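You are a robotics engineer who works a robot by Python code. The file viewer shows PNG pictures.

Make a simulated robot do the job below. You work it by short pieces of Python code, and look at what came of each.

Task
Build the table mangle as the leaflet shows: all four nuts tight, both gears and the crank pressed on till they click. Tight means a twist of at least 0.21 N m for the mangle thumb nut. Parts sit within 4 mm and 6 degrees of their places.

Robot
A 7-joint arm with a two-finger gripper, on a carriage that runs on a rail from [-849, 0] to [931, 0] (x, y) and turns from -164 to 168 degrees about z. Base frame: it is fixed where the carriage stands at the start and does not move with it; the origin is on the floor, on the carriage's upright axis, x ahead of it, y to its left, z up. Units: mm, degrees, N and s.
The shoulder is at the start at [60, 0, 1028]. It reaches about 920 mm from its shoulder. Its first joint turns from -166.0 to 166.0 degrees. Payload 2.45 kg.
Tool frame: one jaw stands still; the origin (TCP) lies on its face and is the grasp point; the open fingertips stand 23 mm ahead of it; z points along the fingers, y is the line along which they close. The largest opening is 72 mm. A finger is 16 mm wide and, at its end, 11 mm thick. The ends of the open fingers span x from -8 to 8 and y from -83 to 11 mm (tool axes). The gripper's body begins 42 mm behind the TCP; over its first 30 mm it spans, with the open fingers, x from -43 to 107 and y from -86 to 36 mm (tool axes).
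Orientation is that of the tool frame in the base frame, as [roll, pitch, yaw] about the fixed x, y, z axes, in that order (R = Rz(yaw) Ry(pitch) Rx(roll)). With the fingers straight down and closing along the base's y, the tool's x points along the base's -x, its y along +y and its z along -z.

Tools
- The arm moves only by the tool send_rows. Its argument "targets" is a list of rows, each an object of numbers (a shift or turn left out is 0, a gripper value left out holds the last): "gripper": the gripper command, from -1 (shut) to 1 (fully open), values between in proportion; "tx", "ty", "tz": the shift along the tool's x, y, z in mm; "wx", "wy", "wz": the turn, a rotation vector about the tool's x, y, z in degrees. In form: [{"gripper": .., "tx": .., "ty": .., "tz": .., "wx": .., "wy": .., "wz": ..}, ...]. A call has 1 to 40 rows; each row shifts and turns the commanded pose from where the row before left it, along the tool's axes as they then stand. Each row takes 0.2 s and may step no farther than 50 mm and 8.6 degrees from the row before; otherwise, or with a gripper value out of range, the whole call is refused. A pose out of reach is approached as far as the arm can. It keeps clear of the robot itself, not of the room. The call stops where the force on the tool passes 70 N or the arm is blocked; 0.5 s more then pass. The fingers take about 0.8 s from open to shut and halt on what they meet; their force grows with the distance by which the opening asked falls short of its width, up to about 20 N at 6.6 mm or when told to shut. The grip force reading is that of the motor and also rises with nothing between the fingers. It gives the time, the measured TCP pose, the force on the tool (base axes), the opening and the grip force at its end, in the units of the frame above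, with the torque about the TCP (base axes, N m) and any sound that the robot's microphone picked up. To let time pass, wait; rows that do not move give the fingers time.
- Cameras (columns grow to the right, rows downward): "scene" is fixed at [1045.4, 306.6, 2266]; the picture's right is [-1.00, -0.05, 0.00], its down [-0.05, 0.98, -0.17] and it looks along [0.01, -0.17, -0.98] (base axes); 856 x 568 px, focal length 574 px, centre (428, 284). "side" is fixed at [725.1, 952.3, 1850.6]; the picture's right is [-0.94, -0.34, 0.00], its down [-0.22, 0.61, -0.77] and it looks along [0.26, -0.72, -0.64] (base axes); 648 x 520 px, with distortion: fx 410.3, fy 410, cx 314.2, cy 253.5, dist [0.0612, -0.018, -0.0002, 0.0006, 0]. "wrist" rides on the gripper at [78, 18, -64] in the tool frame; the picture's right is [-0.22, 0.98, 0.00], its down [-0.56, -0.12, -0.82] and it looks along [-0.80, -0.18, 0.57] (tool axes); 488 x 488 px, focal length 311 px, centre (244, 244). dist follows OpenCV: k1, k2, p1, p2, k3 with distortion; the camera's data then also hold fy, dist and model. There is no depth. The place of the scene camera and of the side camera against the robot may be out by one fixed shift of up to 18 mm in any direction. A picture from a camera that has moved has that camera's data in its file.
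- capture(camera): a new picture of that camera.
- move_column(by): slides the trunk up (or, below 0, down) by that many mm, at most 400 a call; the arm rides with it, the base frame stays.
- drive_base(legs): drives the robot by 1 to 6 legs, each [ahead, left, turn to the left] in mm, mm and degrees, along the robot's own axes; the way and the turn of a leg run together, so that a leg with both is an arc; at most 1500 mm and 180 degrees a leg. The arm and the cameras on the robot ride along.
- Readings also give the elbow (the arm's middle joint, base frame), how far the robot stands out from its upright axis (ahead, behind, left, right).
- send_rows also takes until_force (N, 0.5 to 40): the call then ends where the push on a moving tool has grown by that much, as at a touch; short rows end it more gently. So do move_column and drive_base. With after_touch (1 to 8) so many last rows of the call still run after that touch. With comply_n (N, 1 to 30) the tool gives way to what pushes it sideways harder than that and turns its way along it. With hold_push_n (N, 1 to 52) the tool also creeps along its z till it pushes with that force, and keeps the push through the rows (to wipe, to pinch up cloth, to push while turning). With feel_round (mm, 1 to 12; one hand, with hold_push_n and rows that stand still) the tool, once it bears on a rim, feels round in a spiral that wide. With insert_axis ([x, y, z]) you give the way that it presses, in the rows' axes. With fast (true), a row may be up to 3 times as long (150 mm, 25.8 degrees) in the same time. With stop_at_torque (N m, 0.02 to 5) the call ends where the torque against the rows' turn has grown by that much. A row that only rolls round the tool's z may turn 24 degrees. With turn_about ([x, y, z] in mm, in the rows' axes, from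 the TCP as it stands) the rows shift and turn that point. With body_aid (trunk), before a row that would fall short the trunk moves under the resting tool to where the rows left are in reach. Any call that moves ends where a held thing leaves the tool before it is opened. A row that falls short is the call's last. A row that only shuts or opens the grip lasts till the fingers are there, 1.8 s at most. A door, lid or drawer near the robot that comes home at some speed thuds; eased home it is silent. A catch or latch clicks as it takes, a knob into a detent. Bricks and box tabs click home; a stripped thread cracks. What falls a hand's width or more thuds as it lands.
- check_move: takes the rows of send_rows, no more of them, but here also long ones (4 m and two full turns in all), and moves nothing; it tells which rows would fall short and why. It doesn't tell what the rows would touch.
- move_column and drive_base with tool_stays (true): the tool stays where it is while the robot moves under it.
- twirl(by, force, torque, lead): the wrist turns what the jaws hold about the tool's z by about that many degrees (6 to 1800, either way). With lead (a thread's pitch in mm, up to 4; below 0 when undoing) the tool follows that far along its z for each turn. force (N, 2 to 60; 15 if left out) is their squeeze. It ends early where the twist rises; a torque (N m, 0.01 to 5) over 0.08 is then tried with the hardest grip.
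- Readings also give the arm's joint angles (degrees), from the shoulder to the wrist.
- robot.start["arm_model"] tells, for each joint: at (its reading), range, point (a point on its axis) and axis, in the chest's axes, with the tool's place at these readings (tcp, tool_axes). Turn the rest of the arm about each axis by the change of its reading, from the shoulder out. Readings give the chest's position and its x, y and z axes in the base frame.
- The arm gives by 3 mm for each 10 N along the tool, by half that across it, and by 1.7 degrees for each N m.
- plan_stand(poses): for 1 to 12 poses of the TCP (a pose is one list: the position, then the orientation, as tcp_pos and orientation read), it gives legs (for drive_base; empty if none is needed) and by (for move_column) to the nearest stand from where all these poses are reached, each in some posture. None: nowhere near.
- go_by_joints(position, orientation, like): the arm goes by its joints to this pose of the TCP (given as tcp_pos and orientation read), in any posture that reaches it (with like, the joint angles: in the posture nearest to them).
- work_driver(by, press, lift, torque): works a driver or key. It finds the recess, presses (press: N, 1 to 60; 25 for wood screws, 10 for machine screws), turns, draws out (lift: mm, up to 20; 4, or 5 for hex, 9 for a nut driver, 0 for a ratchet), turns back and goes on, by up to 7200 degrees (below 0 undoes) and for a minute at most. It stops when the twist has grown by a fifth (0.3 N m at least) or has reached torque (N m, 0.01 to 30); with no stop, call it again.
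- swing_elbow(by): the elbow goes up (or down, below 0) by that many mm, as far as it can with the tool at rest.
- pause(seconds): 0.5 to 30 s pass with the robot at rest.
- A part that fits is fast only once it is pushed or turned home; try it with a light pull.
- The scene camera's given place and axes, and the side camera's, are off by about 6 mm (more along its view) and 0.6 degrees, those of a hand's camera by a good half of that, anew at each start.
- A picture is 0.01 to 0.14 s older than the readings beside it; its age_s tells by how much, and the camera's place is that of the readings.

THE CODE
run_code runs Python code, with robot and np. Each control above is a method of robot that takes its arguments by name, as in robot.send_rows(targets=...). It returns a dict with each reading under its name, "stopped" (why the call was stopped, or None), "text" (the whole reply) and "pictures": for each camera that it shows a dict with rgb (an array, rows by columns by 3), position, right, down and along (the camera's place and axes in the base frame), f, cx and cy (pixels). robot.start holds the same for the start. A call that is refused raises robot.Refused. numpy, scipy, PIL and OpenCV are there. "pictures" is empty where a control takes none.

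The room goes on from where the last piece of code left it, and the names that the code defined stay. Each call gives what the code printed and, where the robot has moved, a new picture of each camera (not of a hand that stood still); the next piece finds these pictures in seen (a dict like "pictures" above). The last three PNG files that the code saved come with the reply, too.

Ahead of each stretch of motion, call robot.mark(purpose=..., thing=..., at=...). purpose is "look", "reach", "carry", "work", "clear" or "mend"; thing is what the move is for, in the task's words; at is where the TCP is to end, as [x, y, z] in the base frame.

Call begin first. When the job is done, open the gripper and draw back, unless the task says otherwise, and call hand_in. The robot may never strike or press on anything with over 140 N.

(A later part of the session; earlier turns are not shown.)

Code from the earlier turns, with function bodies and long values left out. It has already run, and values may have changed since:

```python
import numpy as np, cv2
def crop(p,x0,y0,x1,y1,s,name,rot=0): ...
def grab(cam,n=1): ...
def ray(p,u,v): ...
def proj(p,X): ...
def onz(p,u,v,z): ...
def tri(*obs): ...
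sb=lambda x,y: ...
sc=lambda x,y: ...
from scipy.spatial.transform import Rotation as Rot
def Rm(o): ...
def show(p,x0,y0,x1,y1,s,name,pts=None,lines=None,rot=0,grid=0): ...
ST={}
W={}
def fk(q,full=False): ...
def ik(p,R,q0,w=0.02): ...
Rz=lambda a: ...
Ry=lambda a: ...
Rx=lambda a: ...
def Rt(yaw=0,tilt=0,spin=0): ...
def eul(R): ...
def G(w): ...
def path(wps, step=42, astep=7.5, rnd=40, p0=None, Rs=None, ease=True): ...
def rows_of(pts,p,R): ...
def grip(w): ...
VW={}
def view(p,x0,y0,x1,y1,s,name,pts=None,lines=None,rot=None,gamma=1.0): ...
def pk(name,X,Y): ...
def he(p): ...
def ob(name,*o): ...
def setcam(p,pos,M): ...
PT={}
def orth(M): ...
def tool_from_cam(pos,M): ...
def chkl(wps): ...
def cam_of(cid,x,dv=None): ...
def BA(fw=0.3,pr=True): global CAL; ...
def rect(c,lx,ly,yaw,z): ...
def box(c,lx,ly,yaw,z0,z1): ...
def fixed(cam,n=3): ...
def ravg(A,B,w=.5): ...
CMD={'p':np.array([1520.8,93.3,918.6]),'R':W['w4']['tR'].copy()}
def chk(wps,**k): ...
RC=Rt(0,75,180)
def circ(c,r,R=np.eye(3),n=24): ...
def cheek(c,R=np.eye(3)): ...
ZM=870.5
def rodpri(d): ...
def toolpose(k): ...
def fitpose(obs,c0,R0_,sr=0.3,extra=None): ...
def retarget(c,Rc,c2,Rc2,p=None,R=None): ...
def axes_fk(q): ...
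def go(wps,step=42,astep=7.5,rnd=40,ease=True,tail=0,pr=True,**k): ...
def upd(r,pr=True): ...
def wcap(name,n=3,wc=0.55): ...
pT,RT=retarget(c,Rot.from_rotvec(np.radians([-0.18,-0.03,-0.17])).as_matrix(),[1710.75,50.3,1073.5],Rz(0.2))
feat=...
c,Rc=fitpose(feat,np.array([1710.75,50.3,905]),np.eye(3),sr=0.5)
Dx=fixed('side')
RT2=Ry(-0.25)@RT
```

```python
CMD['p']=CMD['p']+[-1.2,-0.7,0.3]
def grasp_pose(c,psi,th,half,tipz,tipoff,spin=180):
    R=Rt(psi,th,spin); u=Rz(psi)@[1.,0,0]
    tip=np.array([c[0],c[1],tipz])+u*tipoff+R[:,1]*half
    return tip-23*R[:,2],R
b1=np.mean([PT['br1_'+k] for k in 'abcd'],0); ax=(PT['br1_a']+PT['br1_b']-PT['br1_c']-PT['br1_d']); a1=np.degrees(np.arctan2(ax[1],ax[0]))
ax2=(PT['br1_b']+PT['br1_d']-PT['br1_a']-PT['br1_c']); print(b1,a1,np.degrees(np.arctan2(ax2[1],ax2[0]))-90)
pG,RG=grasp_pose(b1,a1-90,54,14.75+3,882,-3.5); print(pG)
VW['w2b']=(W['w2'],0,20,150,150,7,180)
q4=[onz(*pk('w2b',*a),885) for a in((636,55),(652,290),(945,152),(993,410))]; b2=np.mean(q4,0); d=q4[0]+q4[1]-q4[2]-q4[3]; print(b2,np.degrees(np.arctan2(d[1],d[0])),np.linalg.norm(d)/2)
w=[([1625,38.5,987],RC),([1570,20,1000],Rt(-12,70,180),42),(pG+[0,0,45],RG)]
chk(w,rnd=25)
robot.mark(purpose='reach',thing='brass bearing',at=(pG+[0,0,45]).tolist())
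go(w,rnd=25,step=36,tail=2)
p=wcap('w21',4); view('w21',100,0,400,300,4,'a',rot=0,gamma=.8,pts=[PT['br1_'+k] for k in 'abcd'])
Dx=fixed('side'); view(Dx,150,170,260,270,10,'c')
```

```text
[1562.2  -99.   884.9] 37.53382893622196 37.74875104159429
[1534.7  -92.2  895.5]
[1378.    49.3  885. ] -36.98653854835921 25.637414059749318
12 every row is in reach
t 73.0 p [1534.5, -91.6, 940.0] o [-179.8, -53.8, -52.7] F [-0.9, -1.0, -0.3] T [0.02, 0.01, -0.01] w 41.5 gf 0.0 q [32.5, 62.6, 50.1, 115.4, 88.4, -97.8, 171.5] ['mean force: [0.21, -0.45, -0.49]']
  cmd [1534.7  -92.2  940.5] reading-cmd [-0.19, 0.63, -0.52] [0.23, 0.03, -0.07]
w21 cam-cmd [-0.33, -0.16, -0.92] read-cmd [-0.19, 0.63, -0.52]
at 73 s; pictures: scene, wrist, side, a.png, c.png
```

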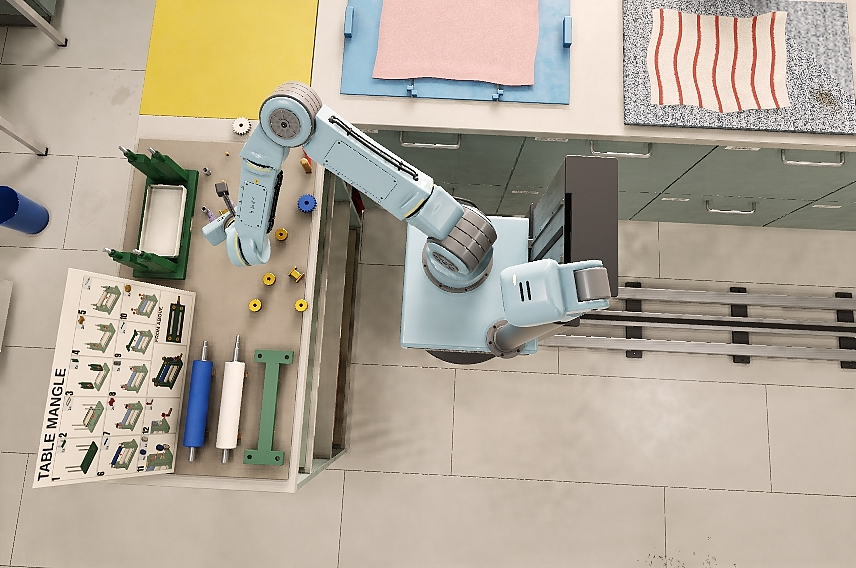

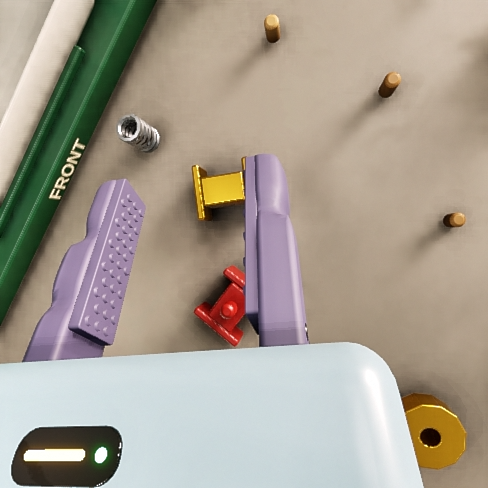

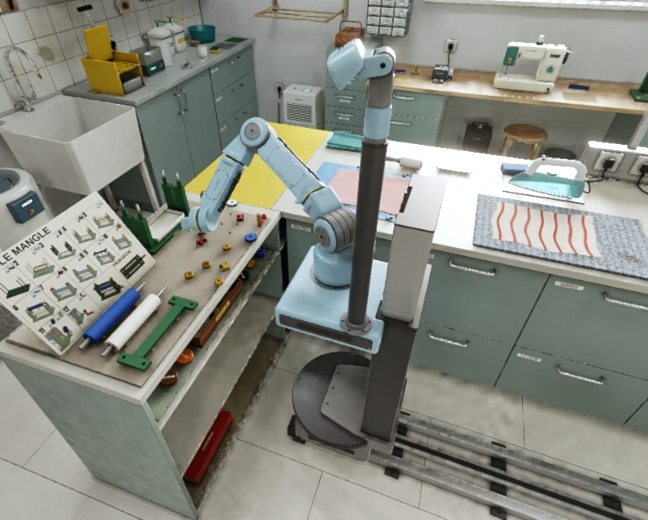

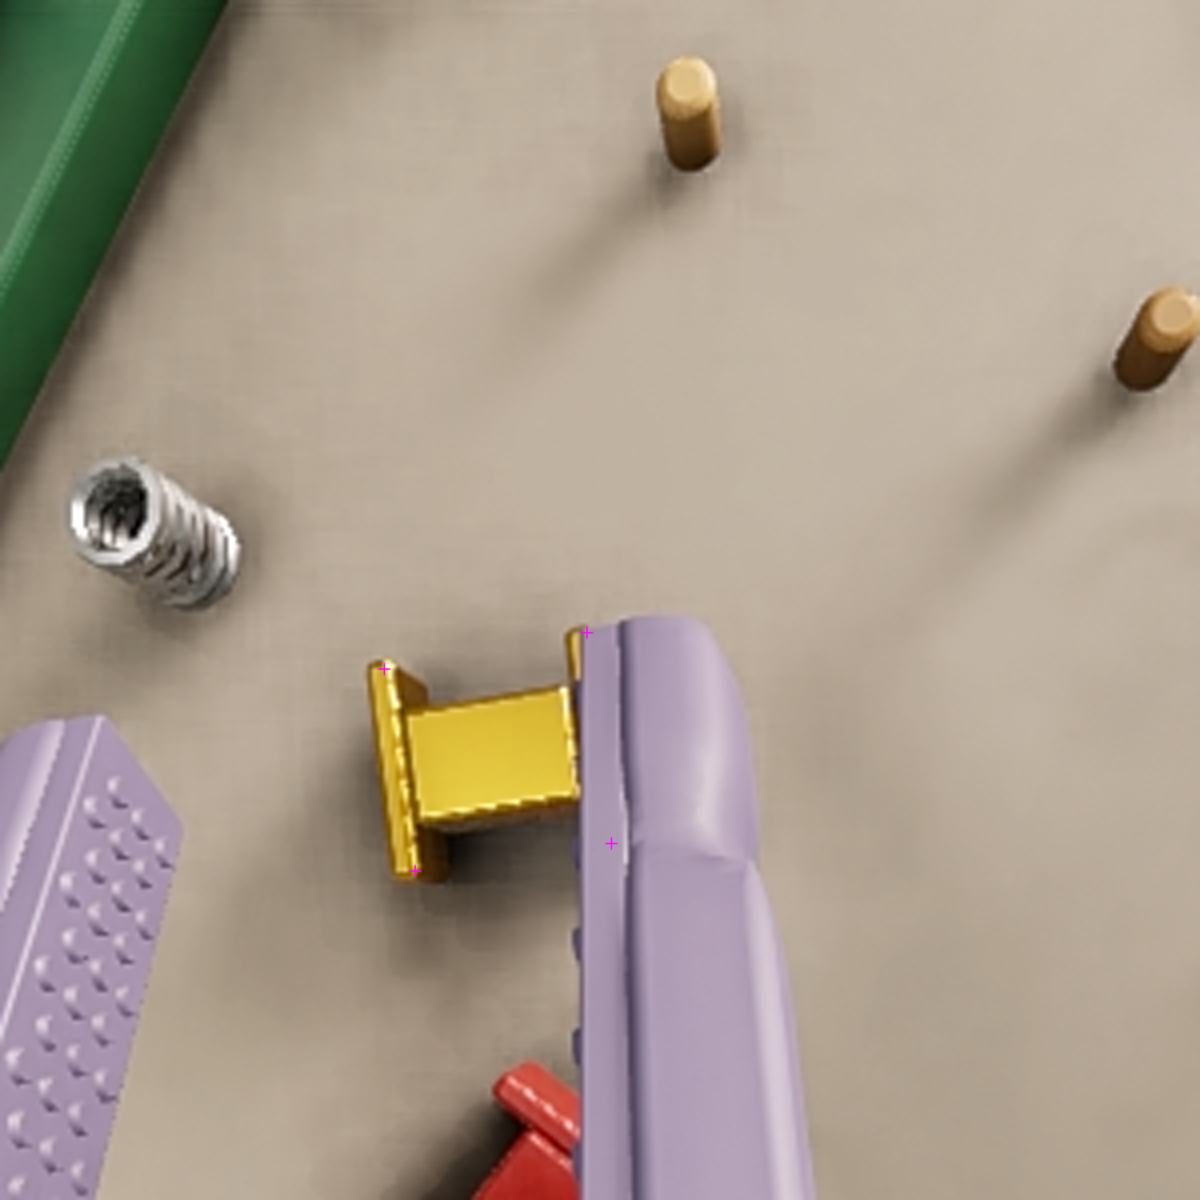

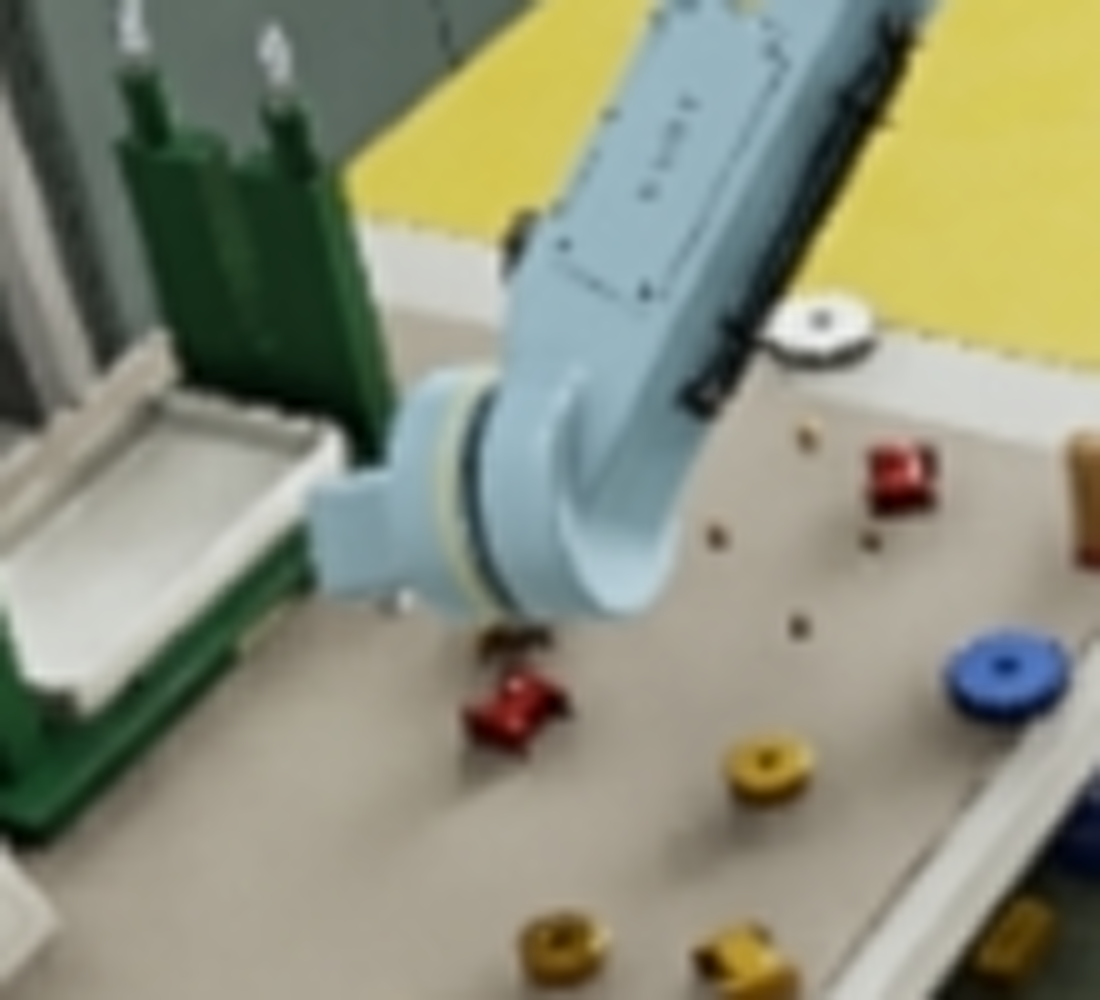

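```python
VW['w21a']=VW['a']
print([onz(*pk('a',*q),885) for q in((367,662),(396,880),(410,712),(422,820),(566,688))])
chk([(pG,RG)])
robot.mark(purpose='reach',thing='brass bearing',at=pG.tolist())
go([(pG+[0,0,17],RG,40)],step=25)
r=go([(pG,RG,40)],step=5,until_force=3,ease=False)
if not r['stopped']:
    go([(pG-RG[:,1]*2.4,RG,34)])
    grip(0)
p=wcap('w22',3); view('w22',100,50,400,350,4,'a',rot=0,gamma=.8)
```

```text
[array([1582.8, -100.8,  885. ]), array([1565.9,  -79. ,  885. ]), array([1574.8,  -98.1,  885. ]), array([1566.7,  -87.2,  885. ]), array([1558.7, -110.1,  885. ])]
3 every row is in reach
t 74.2 p [1535.1, -94.1, 910.2] o [-179.9, -53.8, -52.6] F [0.3, -0.1, -0.2] T [0.0, -0.01, -0.04] w 40.2 gf 0.1 q [43.5, 85.9, 72.2, 114.5, 89.5, -130.4, 172.2] []
  cmd [1534.7  -92.2  912.5] reading-cmd [0.41, -1.87, -2.32] [0.19, 0.07, -0.05]
t 75.5 p [1533.7, -93.3, 894.5] o [-179.8, -53.9, -52.7] F [0.1, -0.3, -0.5] T [0.03, 0.0, -0.04] w 40.2 gf 0.0 q [44.9, 93.9, 75.9, 113.7, 87.3, -137.9, 171.9] []
  cmd [1534.7  -92.2  895.5] reading-cmd [-0.99, -1.07, -1.02] [0.15, -0.03, -0.07]
t 76.2 p [1536.1, -90.7, 895.7] o [-179.8, -53.9, -52.7] F [0.5, -1.2, -0.2] T [-0.01, -0.03, 0.01] w 33.9 gf 0.1 q [44.6, 93.9, 76.0, 113.3, 87.2, -137.7, 171.7] []
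  cmd [1536.6  -90.8  895.5] reading-cmd [-0.49, 0.07, 0.18] [0.15, -0.03, -0.07]
t 76.8 p [1536.2, -90.6, 895.7] o [-179.8, -53.9, -52.7] F [0.5, 0.1, 0.6] T [-0.02, -0.02, 0.01] w 28.7 gf 19.9 q [44.6, 93.9, 76.0, 113.3, 87.2, -137.7, 171.7] ['mean force: [0.25, 0.41, 0.25]']
w22 cam-cmd [0.16, 0.16, 1.49] read-cmd [-0.39, 0.17, 0.18]
at 77 s; pictures: scene, wrist, side, a.png
```

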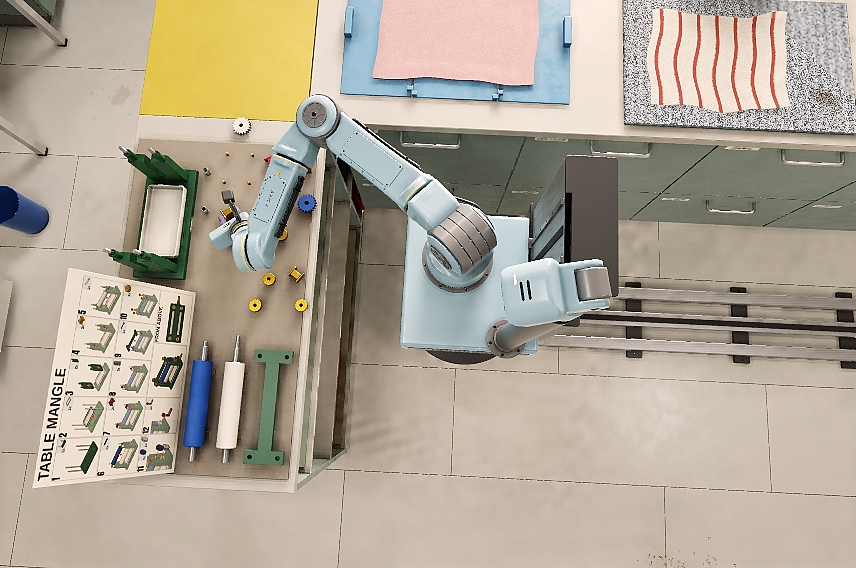

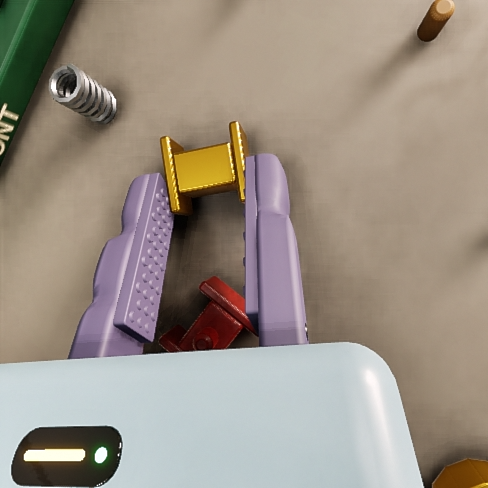

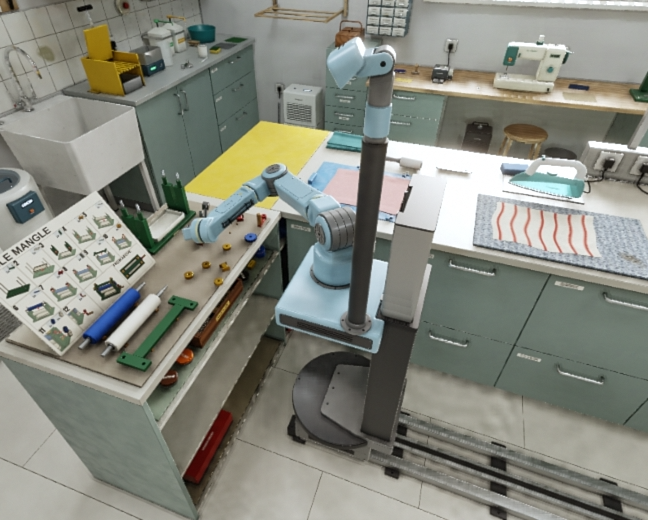

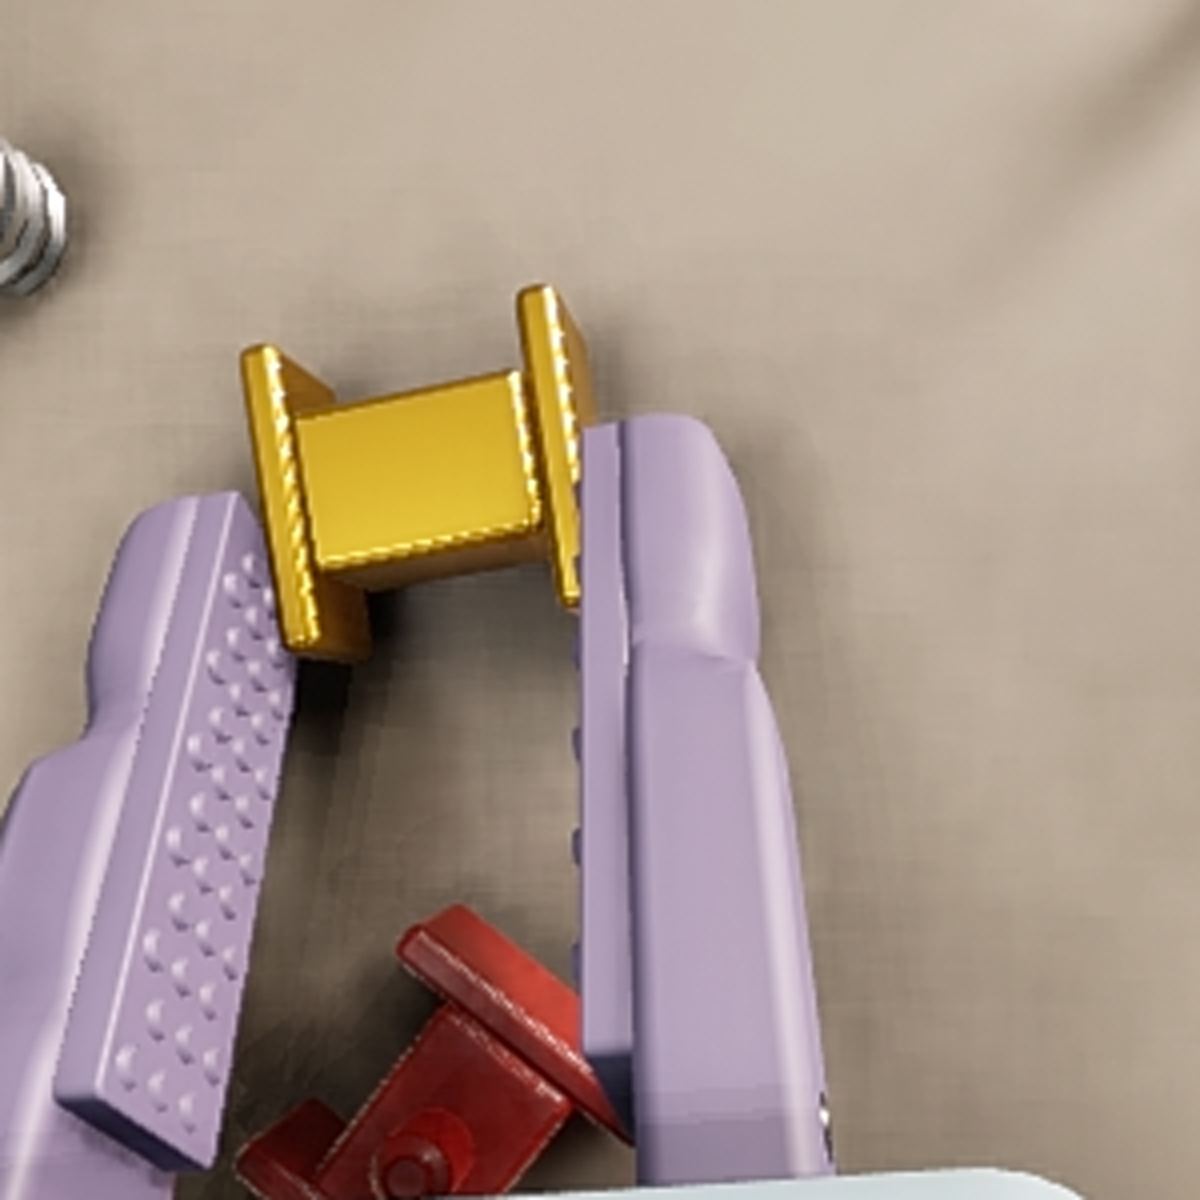

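```python
VW['w22a']=VW['a']
BR=dict(l=13.75,o=14.4,i=11.0,w=7,h=14.5)
def block(c,R=np.eye(3),peg=False):
    l,o,i,w,h=[BR[k] for k in 'loiwh']
    prof=[(-l,-o),(l,-o),(l,-i),(w,-i),(w,i),(l,i),(l,o),(-l,o),(-l,i),(-w,i),(-w,-i),(-l,-i),(-l,-o)]
    L=[[(x,y,z) for x,y in prof] for z in(0,h)]+[[(x,y,0),(x,y,h)] for x,y in prof]
    if peg: L.append(circ((0,0,h+6),3))
    return [[np.array(c)+R@np.array(q) for q in l_] for l_ in L]
psi=a1-90
for q in((241,350),(283,648),(552,284),(518,290),(295,420),(316,570),(524,367),(544,528),(275,345)): print(q,np.round(Rz(-psi)@(onz(*pk('a',*q),885)-b1),2).tolist())
t22,R22=toolpose('w22'); print(np.round(Rz(-psi)@(t22-b1),2).tolist())
RB=Rt(0,54,180)
pP,_=grasp_pose([1711.2,-180.25],0,54,14.4,1007.5+8+11.5,-3.5); print(pP)
w=[(CMD['p']+[0,0,40],RG),([1600,-170,1085],Rt(-15,54,180)),(pP+[-6,0,72],RB),(pP,RB)]
chk(w,rnd=20)
robot.mark(purpose='carry',thing='brass bearing',at=pP.tolist())
go(w,rnd=20,step=34,tail=2)
p=wcap('w23',4)
t23,R23=toolpose('w23'); c0=t23+R23@R22.T@(np.array([b1[0],b1[1],ZM])-t22); Rc0=R23@R22.T@Rz(psi); print(c0)
view('w23',100,50,400,350,4,'a',rot=0,gamma=.8,lines=block(c0,Rc0)+cheek([1711.2,-180.25,886.5]))
```

```text
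(241, 350) [14.17, 13.5, 0.13]
(283, 648) [-12.92, 13.2, 0.13]
(552, 284) [14.53, -15.4, 0.13]
(518, 290) [14.6, -12.39, 0.13]
(295, 420) [7.1, 9.27, 0.13]
(316, 570) [-6.45, 9.13, 0.13]
(524, 367) [7.98, -12.05, 0.13]
(544, 528) [-6.01, -12.01, 0.13]
(275, 345) [14.02, 10.23, 0.13]
[-22.21, -15.36, 11.0]
[1689.1 -194.7 1040.5]
12 every row is in reach
t 80.2 p [1689.1, -195.2, 1040.2] o [179.7, -54.0, 0.1] F [-0.3, 0.5, -0.6] T [0.01, 0.0, -0.03] w 28.7 gf 19.7 q [55.1, 97.2, 106.2, 86.2, 73.1, -68.5, 51.6] ['mean force: [0.22, -0.06, -0.9]']
  cmd [1689.1 -194.7 1040.5] reading-cmd [0.01, -0.55, -0.32] [-0.18, -0.0, -0.14]
w23 cam-cmd [0.23, -0.01, 0.45] read-cmd [0.01, -0.55, -0.32]
[1711.4 -179.6 1015.2]
at 80 s; pictures: scene, wrist, side, a.png
```

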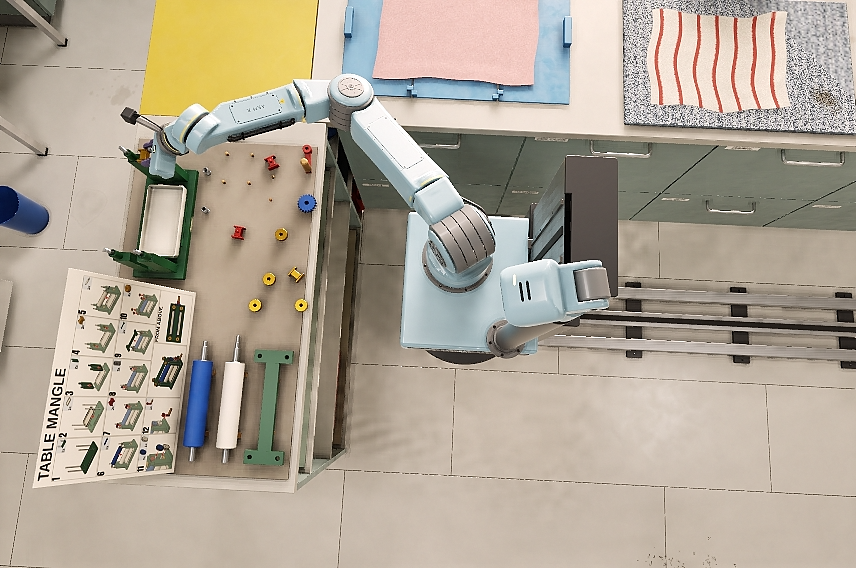

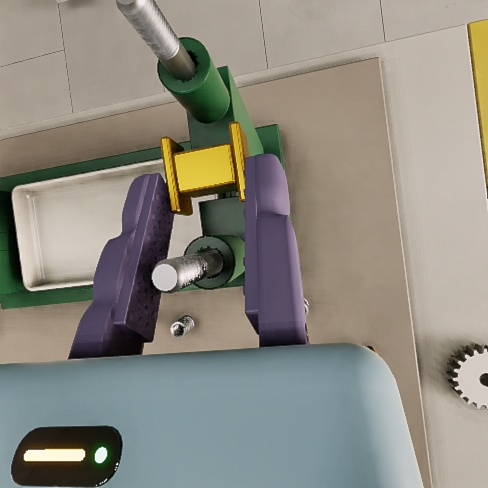

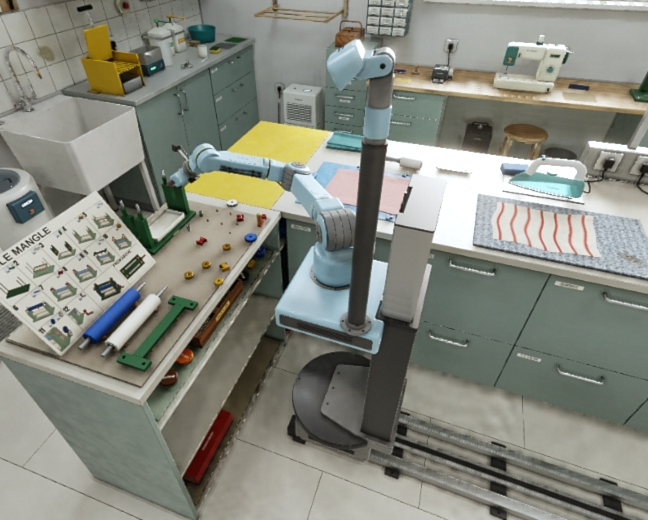

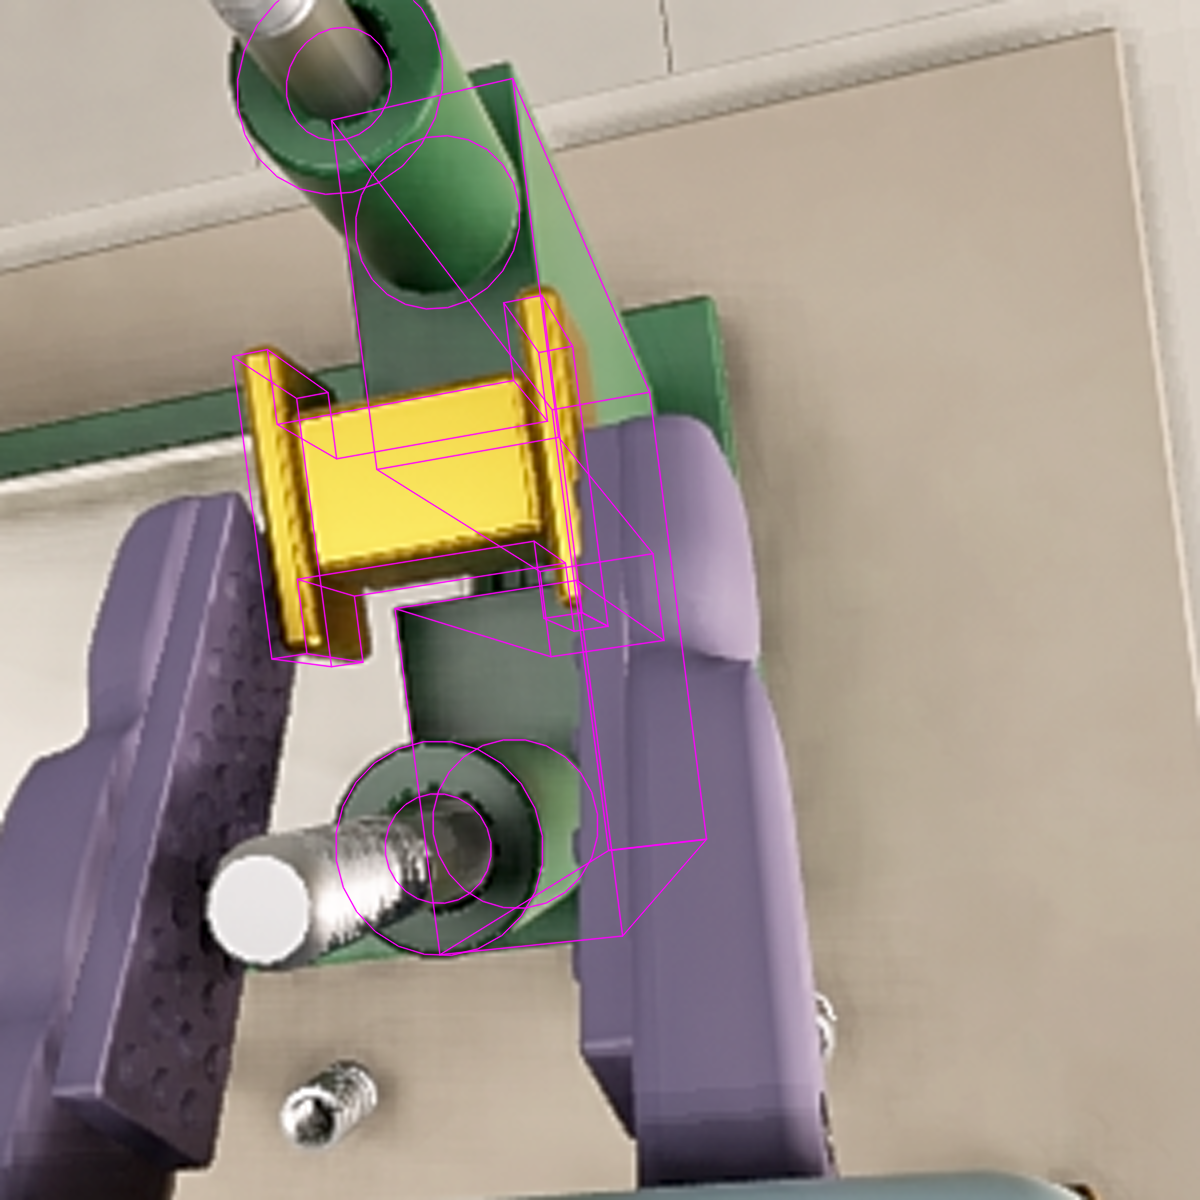

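```python
print(ST['r']['elbow'])
pP2=pP+[0,0.45,0]
r=go([(pP2+[0,0,-4],RB),(pP2+[0,0,-22],RB)],step=4,until_force=3,ease=False,rnd=0)
if not r['stopped']:
    r=go([([pP2[0],pP2[1],972],RB)],step=6,until_force=5,ease=False)
print(ST['r']['elbow'])
p=wcap('w24',3); view('w24',100,50,400,350,4,'a',rot=0,gamma=.8)
Dx=fixed('side'); view(Dx,150,150,260,250,10,'c')
```

```text
[1250.4, -308.1, 1063.3]
t 81.8 p [1687.8, -196.4, 1016.9] o [179.7, -54.0, 0.1] F [-0.3, 0.5, 0.1] T [0.0, 0.05, 0.0] w 28.7 gf 19.3 q [55.2, 99.5, 105.7, 86.5, 70.7, -67.6, 51.3] []
  cmd [1689.1 -194.2 1018.5] reading-cmd [-1.29, -2.2, -1.62] [-0.18, -0.0, -0.14]
t 84.2 p [1688.8, -196.0, 972.1] o [179.8, -54.0, 0.0] F [0.1, -0.5, -0.6] T [0.05, 0.03, 0.01] w 28.7 gf 19.7 q [56.2, 101.6, 100.7, 86.6, 65.8, -61.8, 52.2] []
  cmd [1689.1 -194.2  972. ] reading-cmd [-0.29, -1.8, 0.1] [-0.12, -0.0, -0.16]
[1240.3, -311.1, 1030.0]
w24 cam-cmd [-0.98, 0.24, 0.37] read-cmd [-0.29, -1.8, 0.1]
at 84 s; pictures: scene, wrist, side, a.png, c.png
```

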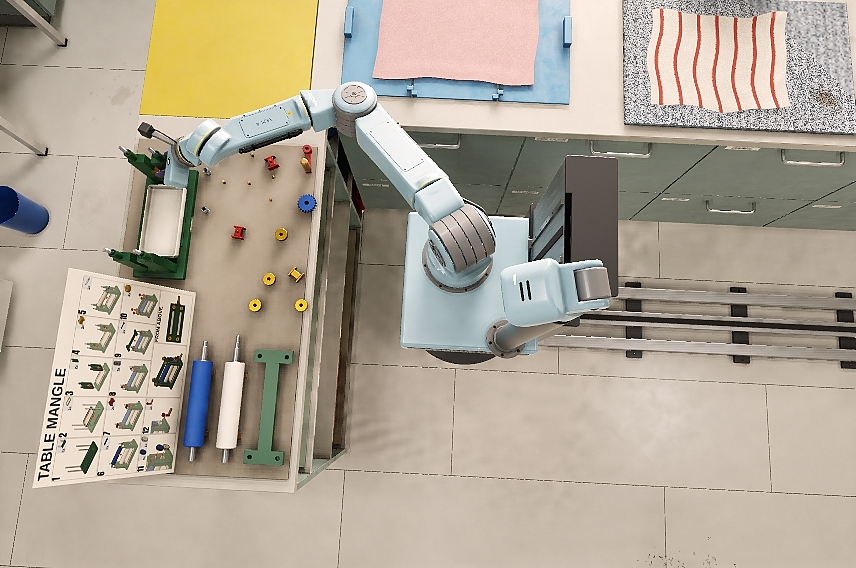

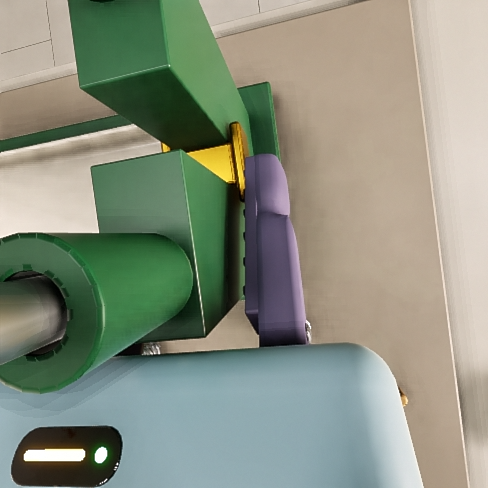

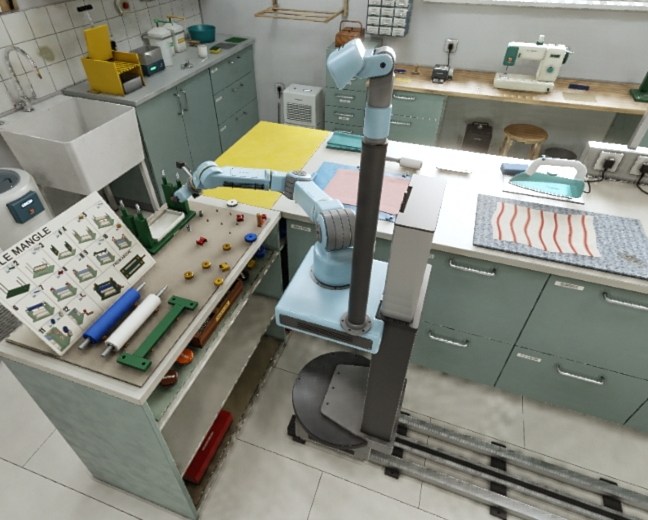

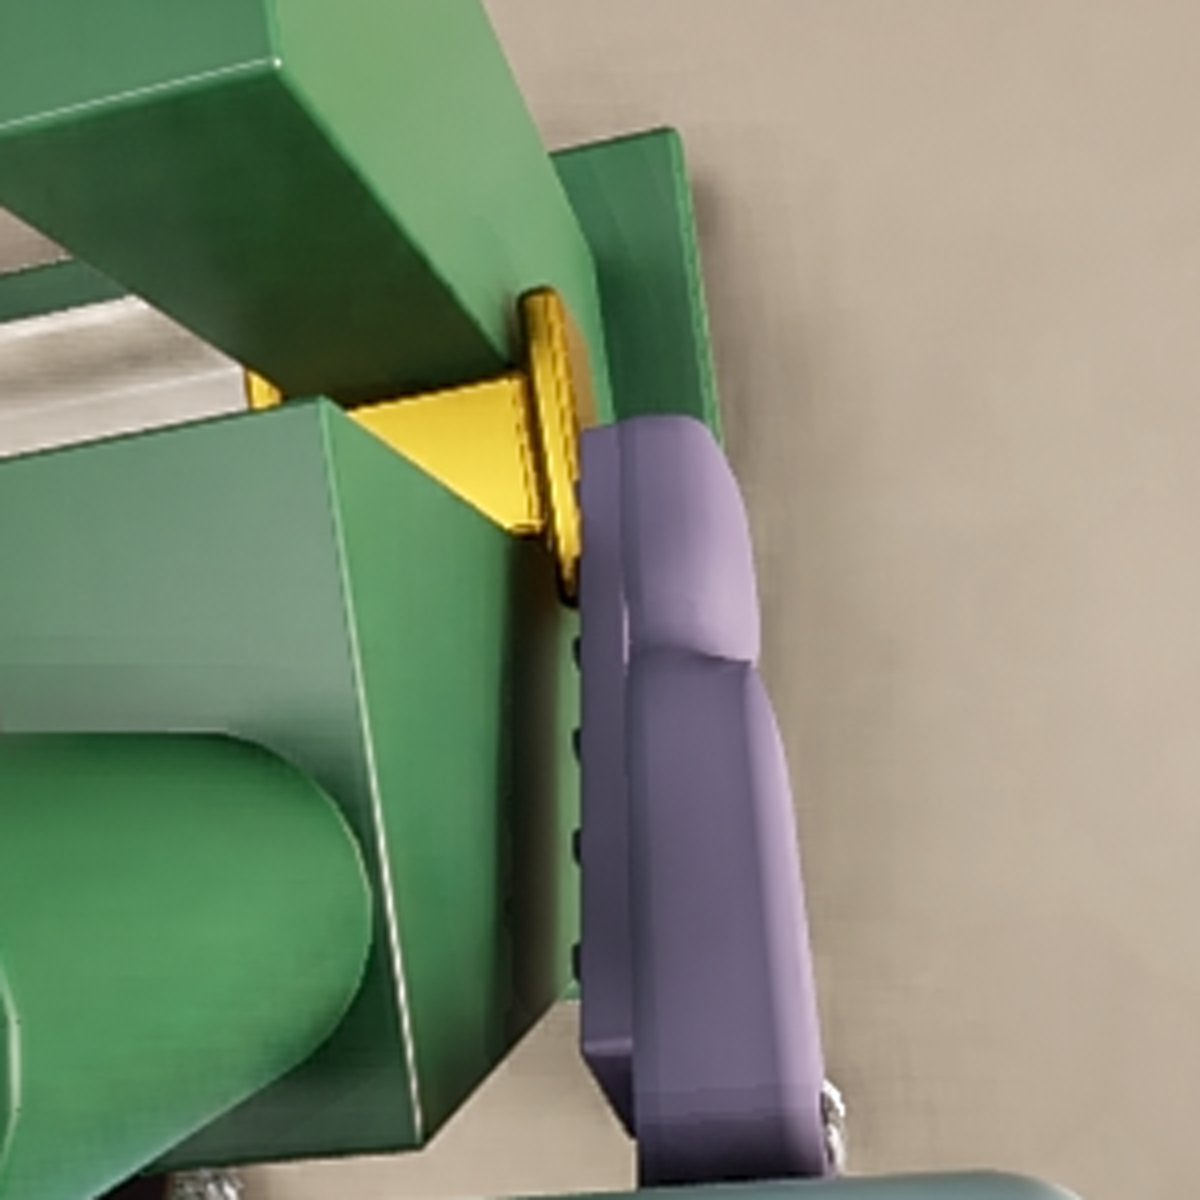

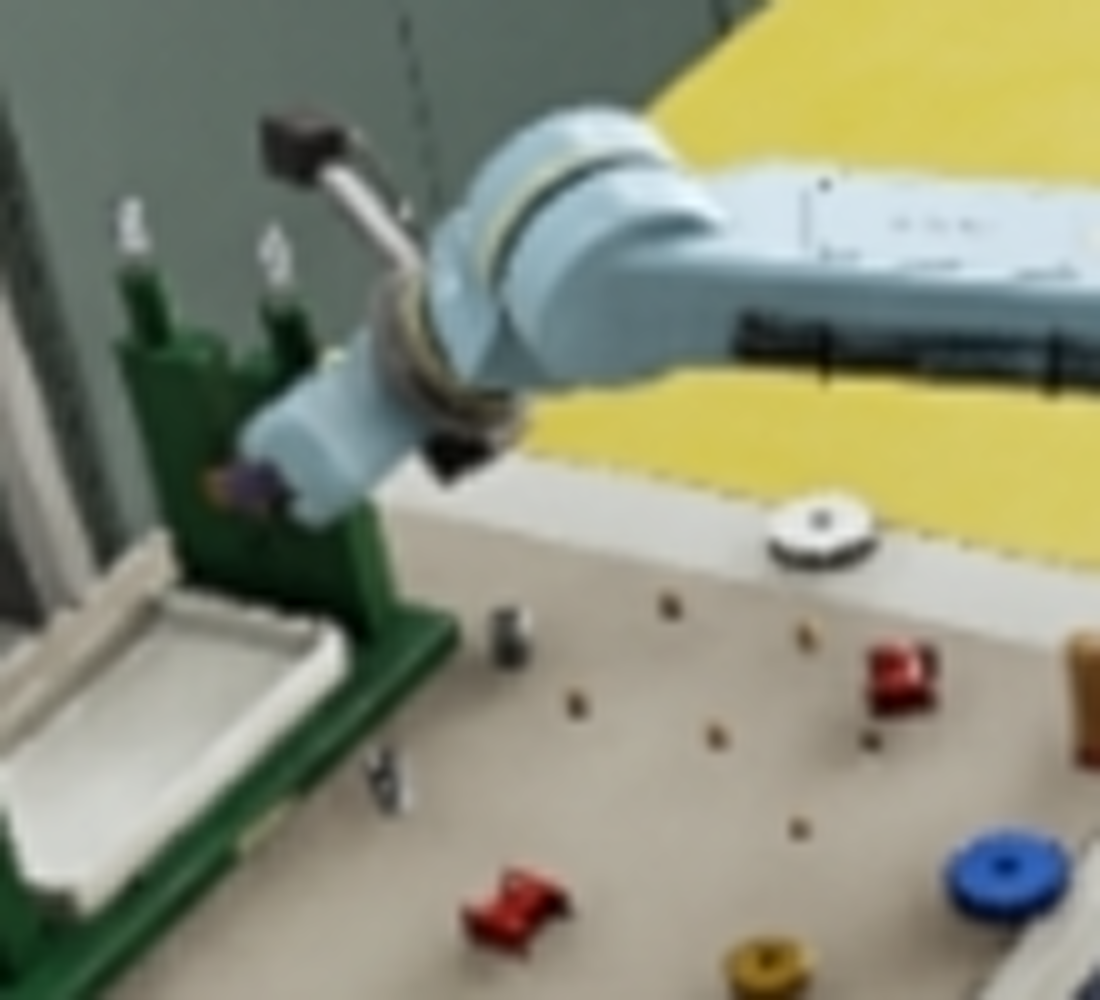

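```python
robot.mark(purpose='carry',thing='brass bearing',at=[pP2[0],pP2[1],947])
r=go([([pP2[0],pP2[1],945],RB)],step=5,until_force=3,ease=False)
robot.mark(purpose='clear',thing='brass bearing',at=[pP2[0],pP2[1]-3,948])
go([(CMD['p']+[0,-3,0.5],RB,42)],tail=2)
p=wcap('w25',3); view('w25',100,50,400,350,4,'a',rot=0,gamma=.8,lines=block([1712,-180.4,922]))
print(ST['r']['elbow'])
```

```text
t 85.1 p [1688.0, -195.2, 968.5] o [-180.0, -54.1, 0.1] F [-0.3, 0.5, -1.0] T [0.02, -0.03, 0.04] w 28.7 gf 19.7 q [56.3, 101.8, 100.3, 86.7, 65.3, -61.3, 52.2] ["stopped in row 2: the force on the tool changed by as much as was asked; the commanded pose now lies on the row's line, as far along as the tool got"]
  cmd [1689.1 -194.2  968.5] reading-cmd [-1.09, -1.0, 0.0] [0.0, -0.1, 0.1]
t 85.8 p [1688.3, -198.6, 969.6] o [-180.0, -54.1, 0.1] F [-0.2, -0.1, -0.4] T [-0.01, 0.01, -0.02] w 42.3 gf 0.0 q [56.4, 101.6, 100.3, 86.4, 65.6, -61.1, 51.8] ['mean force: [0.46, 0.02, -0.21]']
  cmd [1689.1 -197.2  969. ] reading-cmd [-0.79, -1.4, 0.6] [0.0, -0.1, 0.1]
w25 cam-cmd [-0.44, 0.36, 0.89] read-cmd [-0.79, -1.4, 0.6]
[1239.8, -312.6, 1031.2]
at 86 s; pictures: scene, wrist, side, a.png
```

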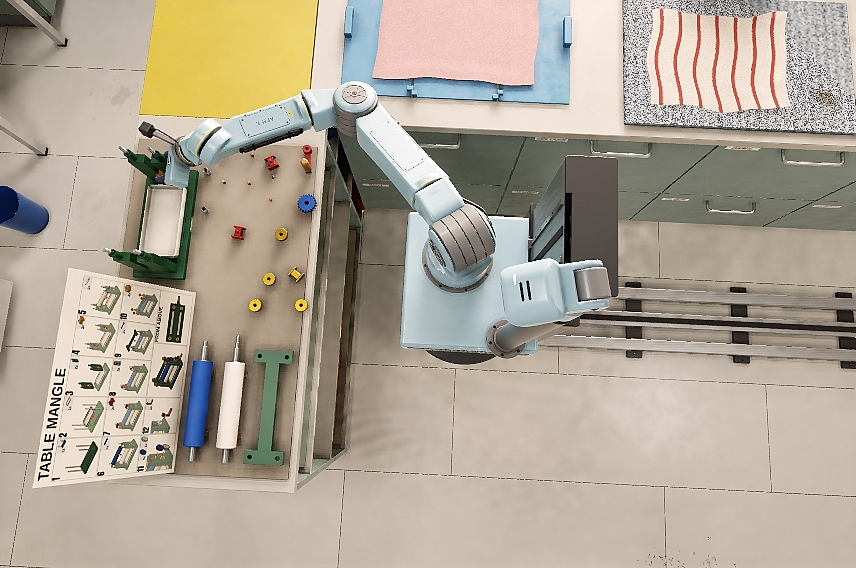

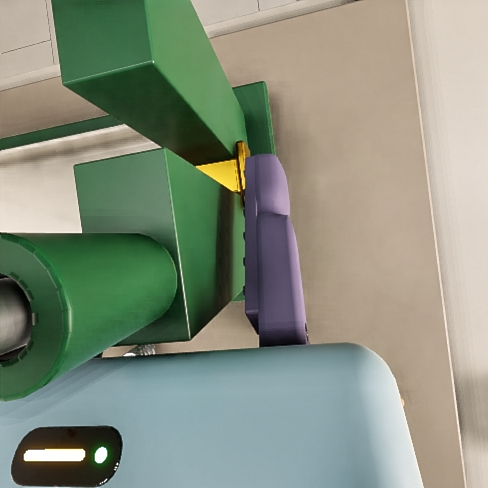

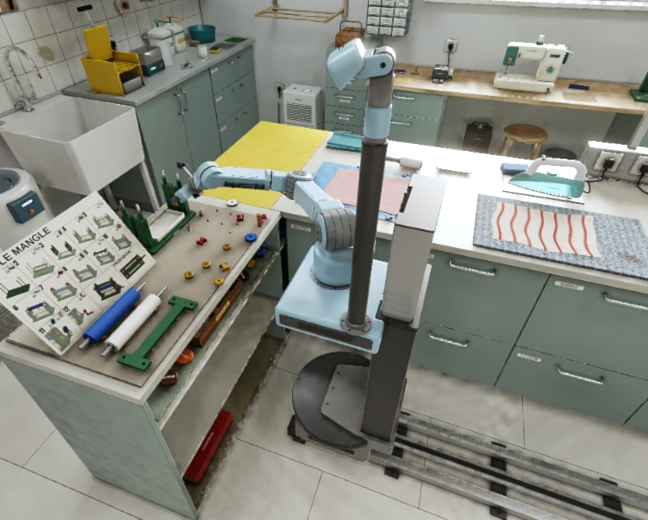

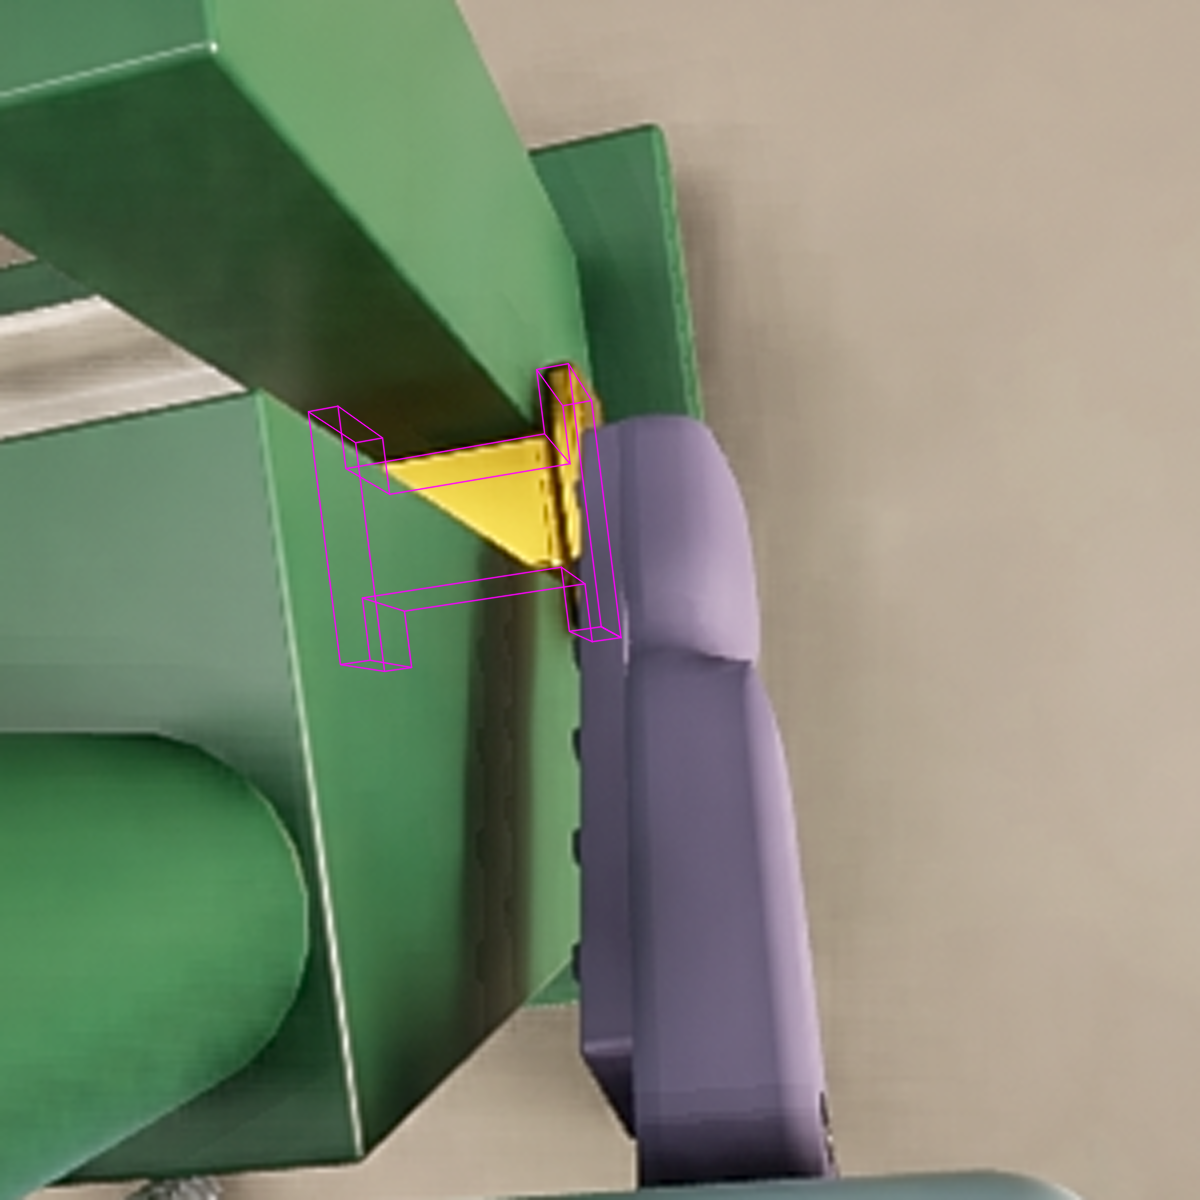

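```python
robot.mark(purpose='clear',thing='brass bearing',at=[1600,-197,1030])
go([([1650,-197.2,998],RB),([1590,-180,1025],Rt(5,54,180))],step=36,rnd=20)
r=upd(robot.swing_elbow(by=240)); print(r['elbow'])
pG,RG=grasp_pose(b2,53,54,14.4+3.5,882,-3.5); print(pG)
w=[([1450,-30,1000],Rt(38,54,180)),(pG+[0,0,50],RG,42)]
chk(w)
```

```text
t 87.5 p [1589.4, -180.8, 1025.2] o [180.0, -54.1, 4.8] F [0.6, 0.2, -1.2] T [0.02, -0.01, 0.0] w 42.3 gf 0.1 q [68.0, 97.7, 101.1, 108.5, 72.7, -68.8, 58.8] []
  cmd [1590. -180. 1025.] reading-cmd [-0.6, -0.8, 0.2] [0.01, -0.1, -0.2]
t 89.8 p [1588.9, -180.6, 1025.7] o [180.0, -54.1, 4.8] F [0.0, 0.2, -0.6] T [0.01, 0.01, 0.02] w 42.3 gf 0.1 q [61.7, 58.7, 60.2, 108.6, 42.5, -23.7, 99.8] []
[1182.6, -299.8, 1300.0]
[1379.    20.9  895.5]
10 every row is in reach
at 90 s; pictures: scene, wrist, side
```

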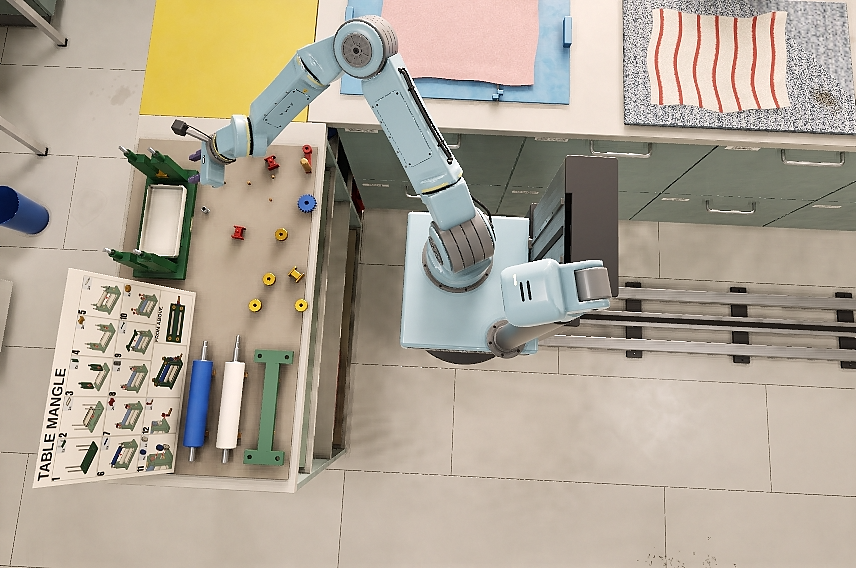

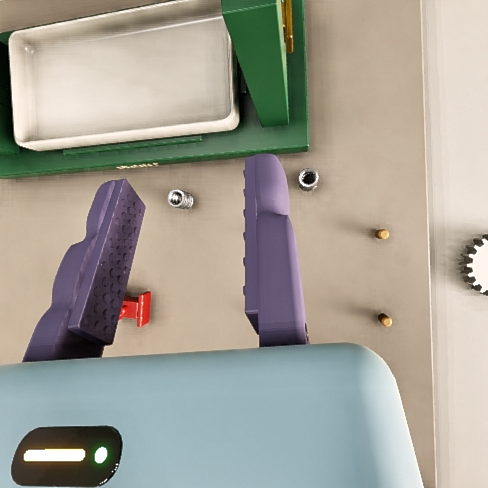

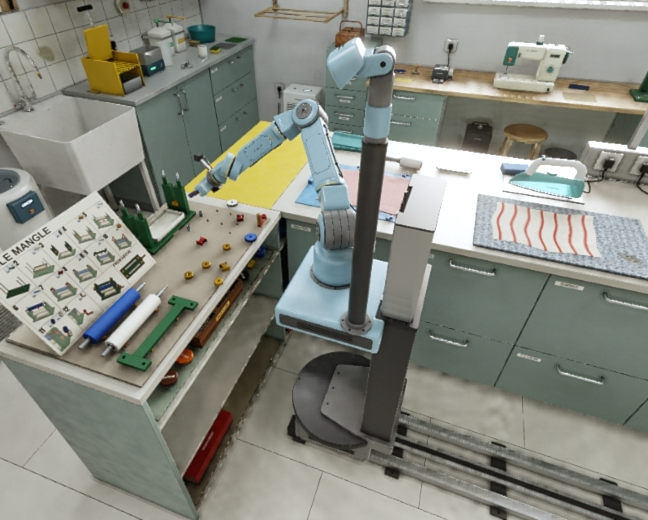

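```python
p=wcap('w26',3)
robot.mark(purpose='reach',thing='second brass bearing',at=(pG+[0,0,50]).tolist())
go(w,tail=2); print(ST['r']['elbow'])
p=wcap('w27',4); view('w27',100,50,400,350,4,'a',rot=0,gamma=.8,lines=block([b2[0],b2[1],ZM],Rz(53)))
```

```text
w26 cam-cmd [-1.78, 0.36, 1.59] read-cmd [-1.1, -0.6, 0.7]
t 92.2 p [1376.2, 21.2, 944.5] o [179.6, -54.1, 53.1] F [-0.8, -0.4, 0.0] T [0.01, -0.03, -0.01] w 42.3 gf 0.1 q [67.3, 71.2, 63.9, 142.0, 19.2, -20.0, 82.7] ['mean force: [-0.25, 0.08, 0.12]']
  cmd [1379.    20.9  945.5] reading-cmd [-2.83, 0.3, -1.02] [-0.06, -0.25, -0.22]
[1166.7, -348.8, 1220.4]
w27 cam-cmd [-1.37, 1.11, 1.2] read-cmd [-2.83, 0.3, -1.02]
at 92 s; pictures: scene, wrist, side, a.png
```

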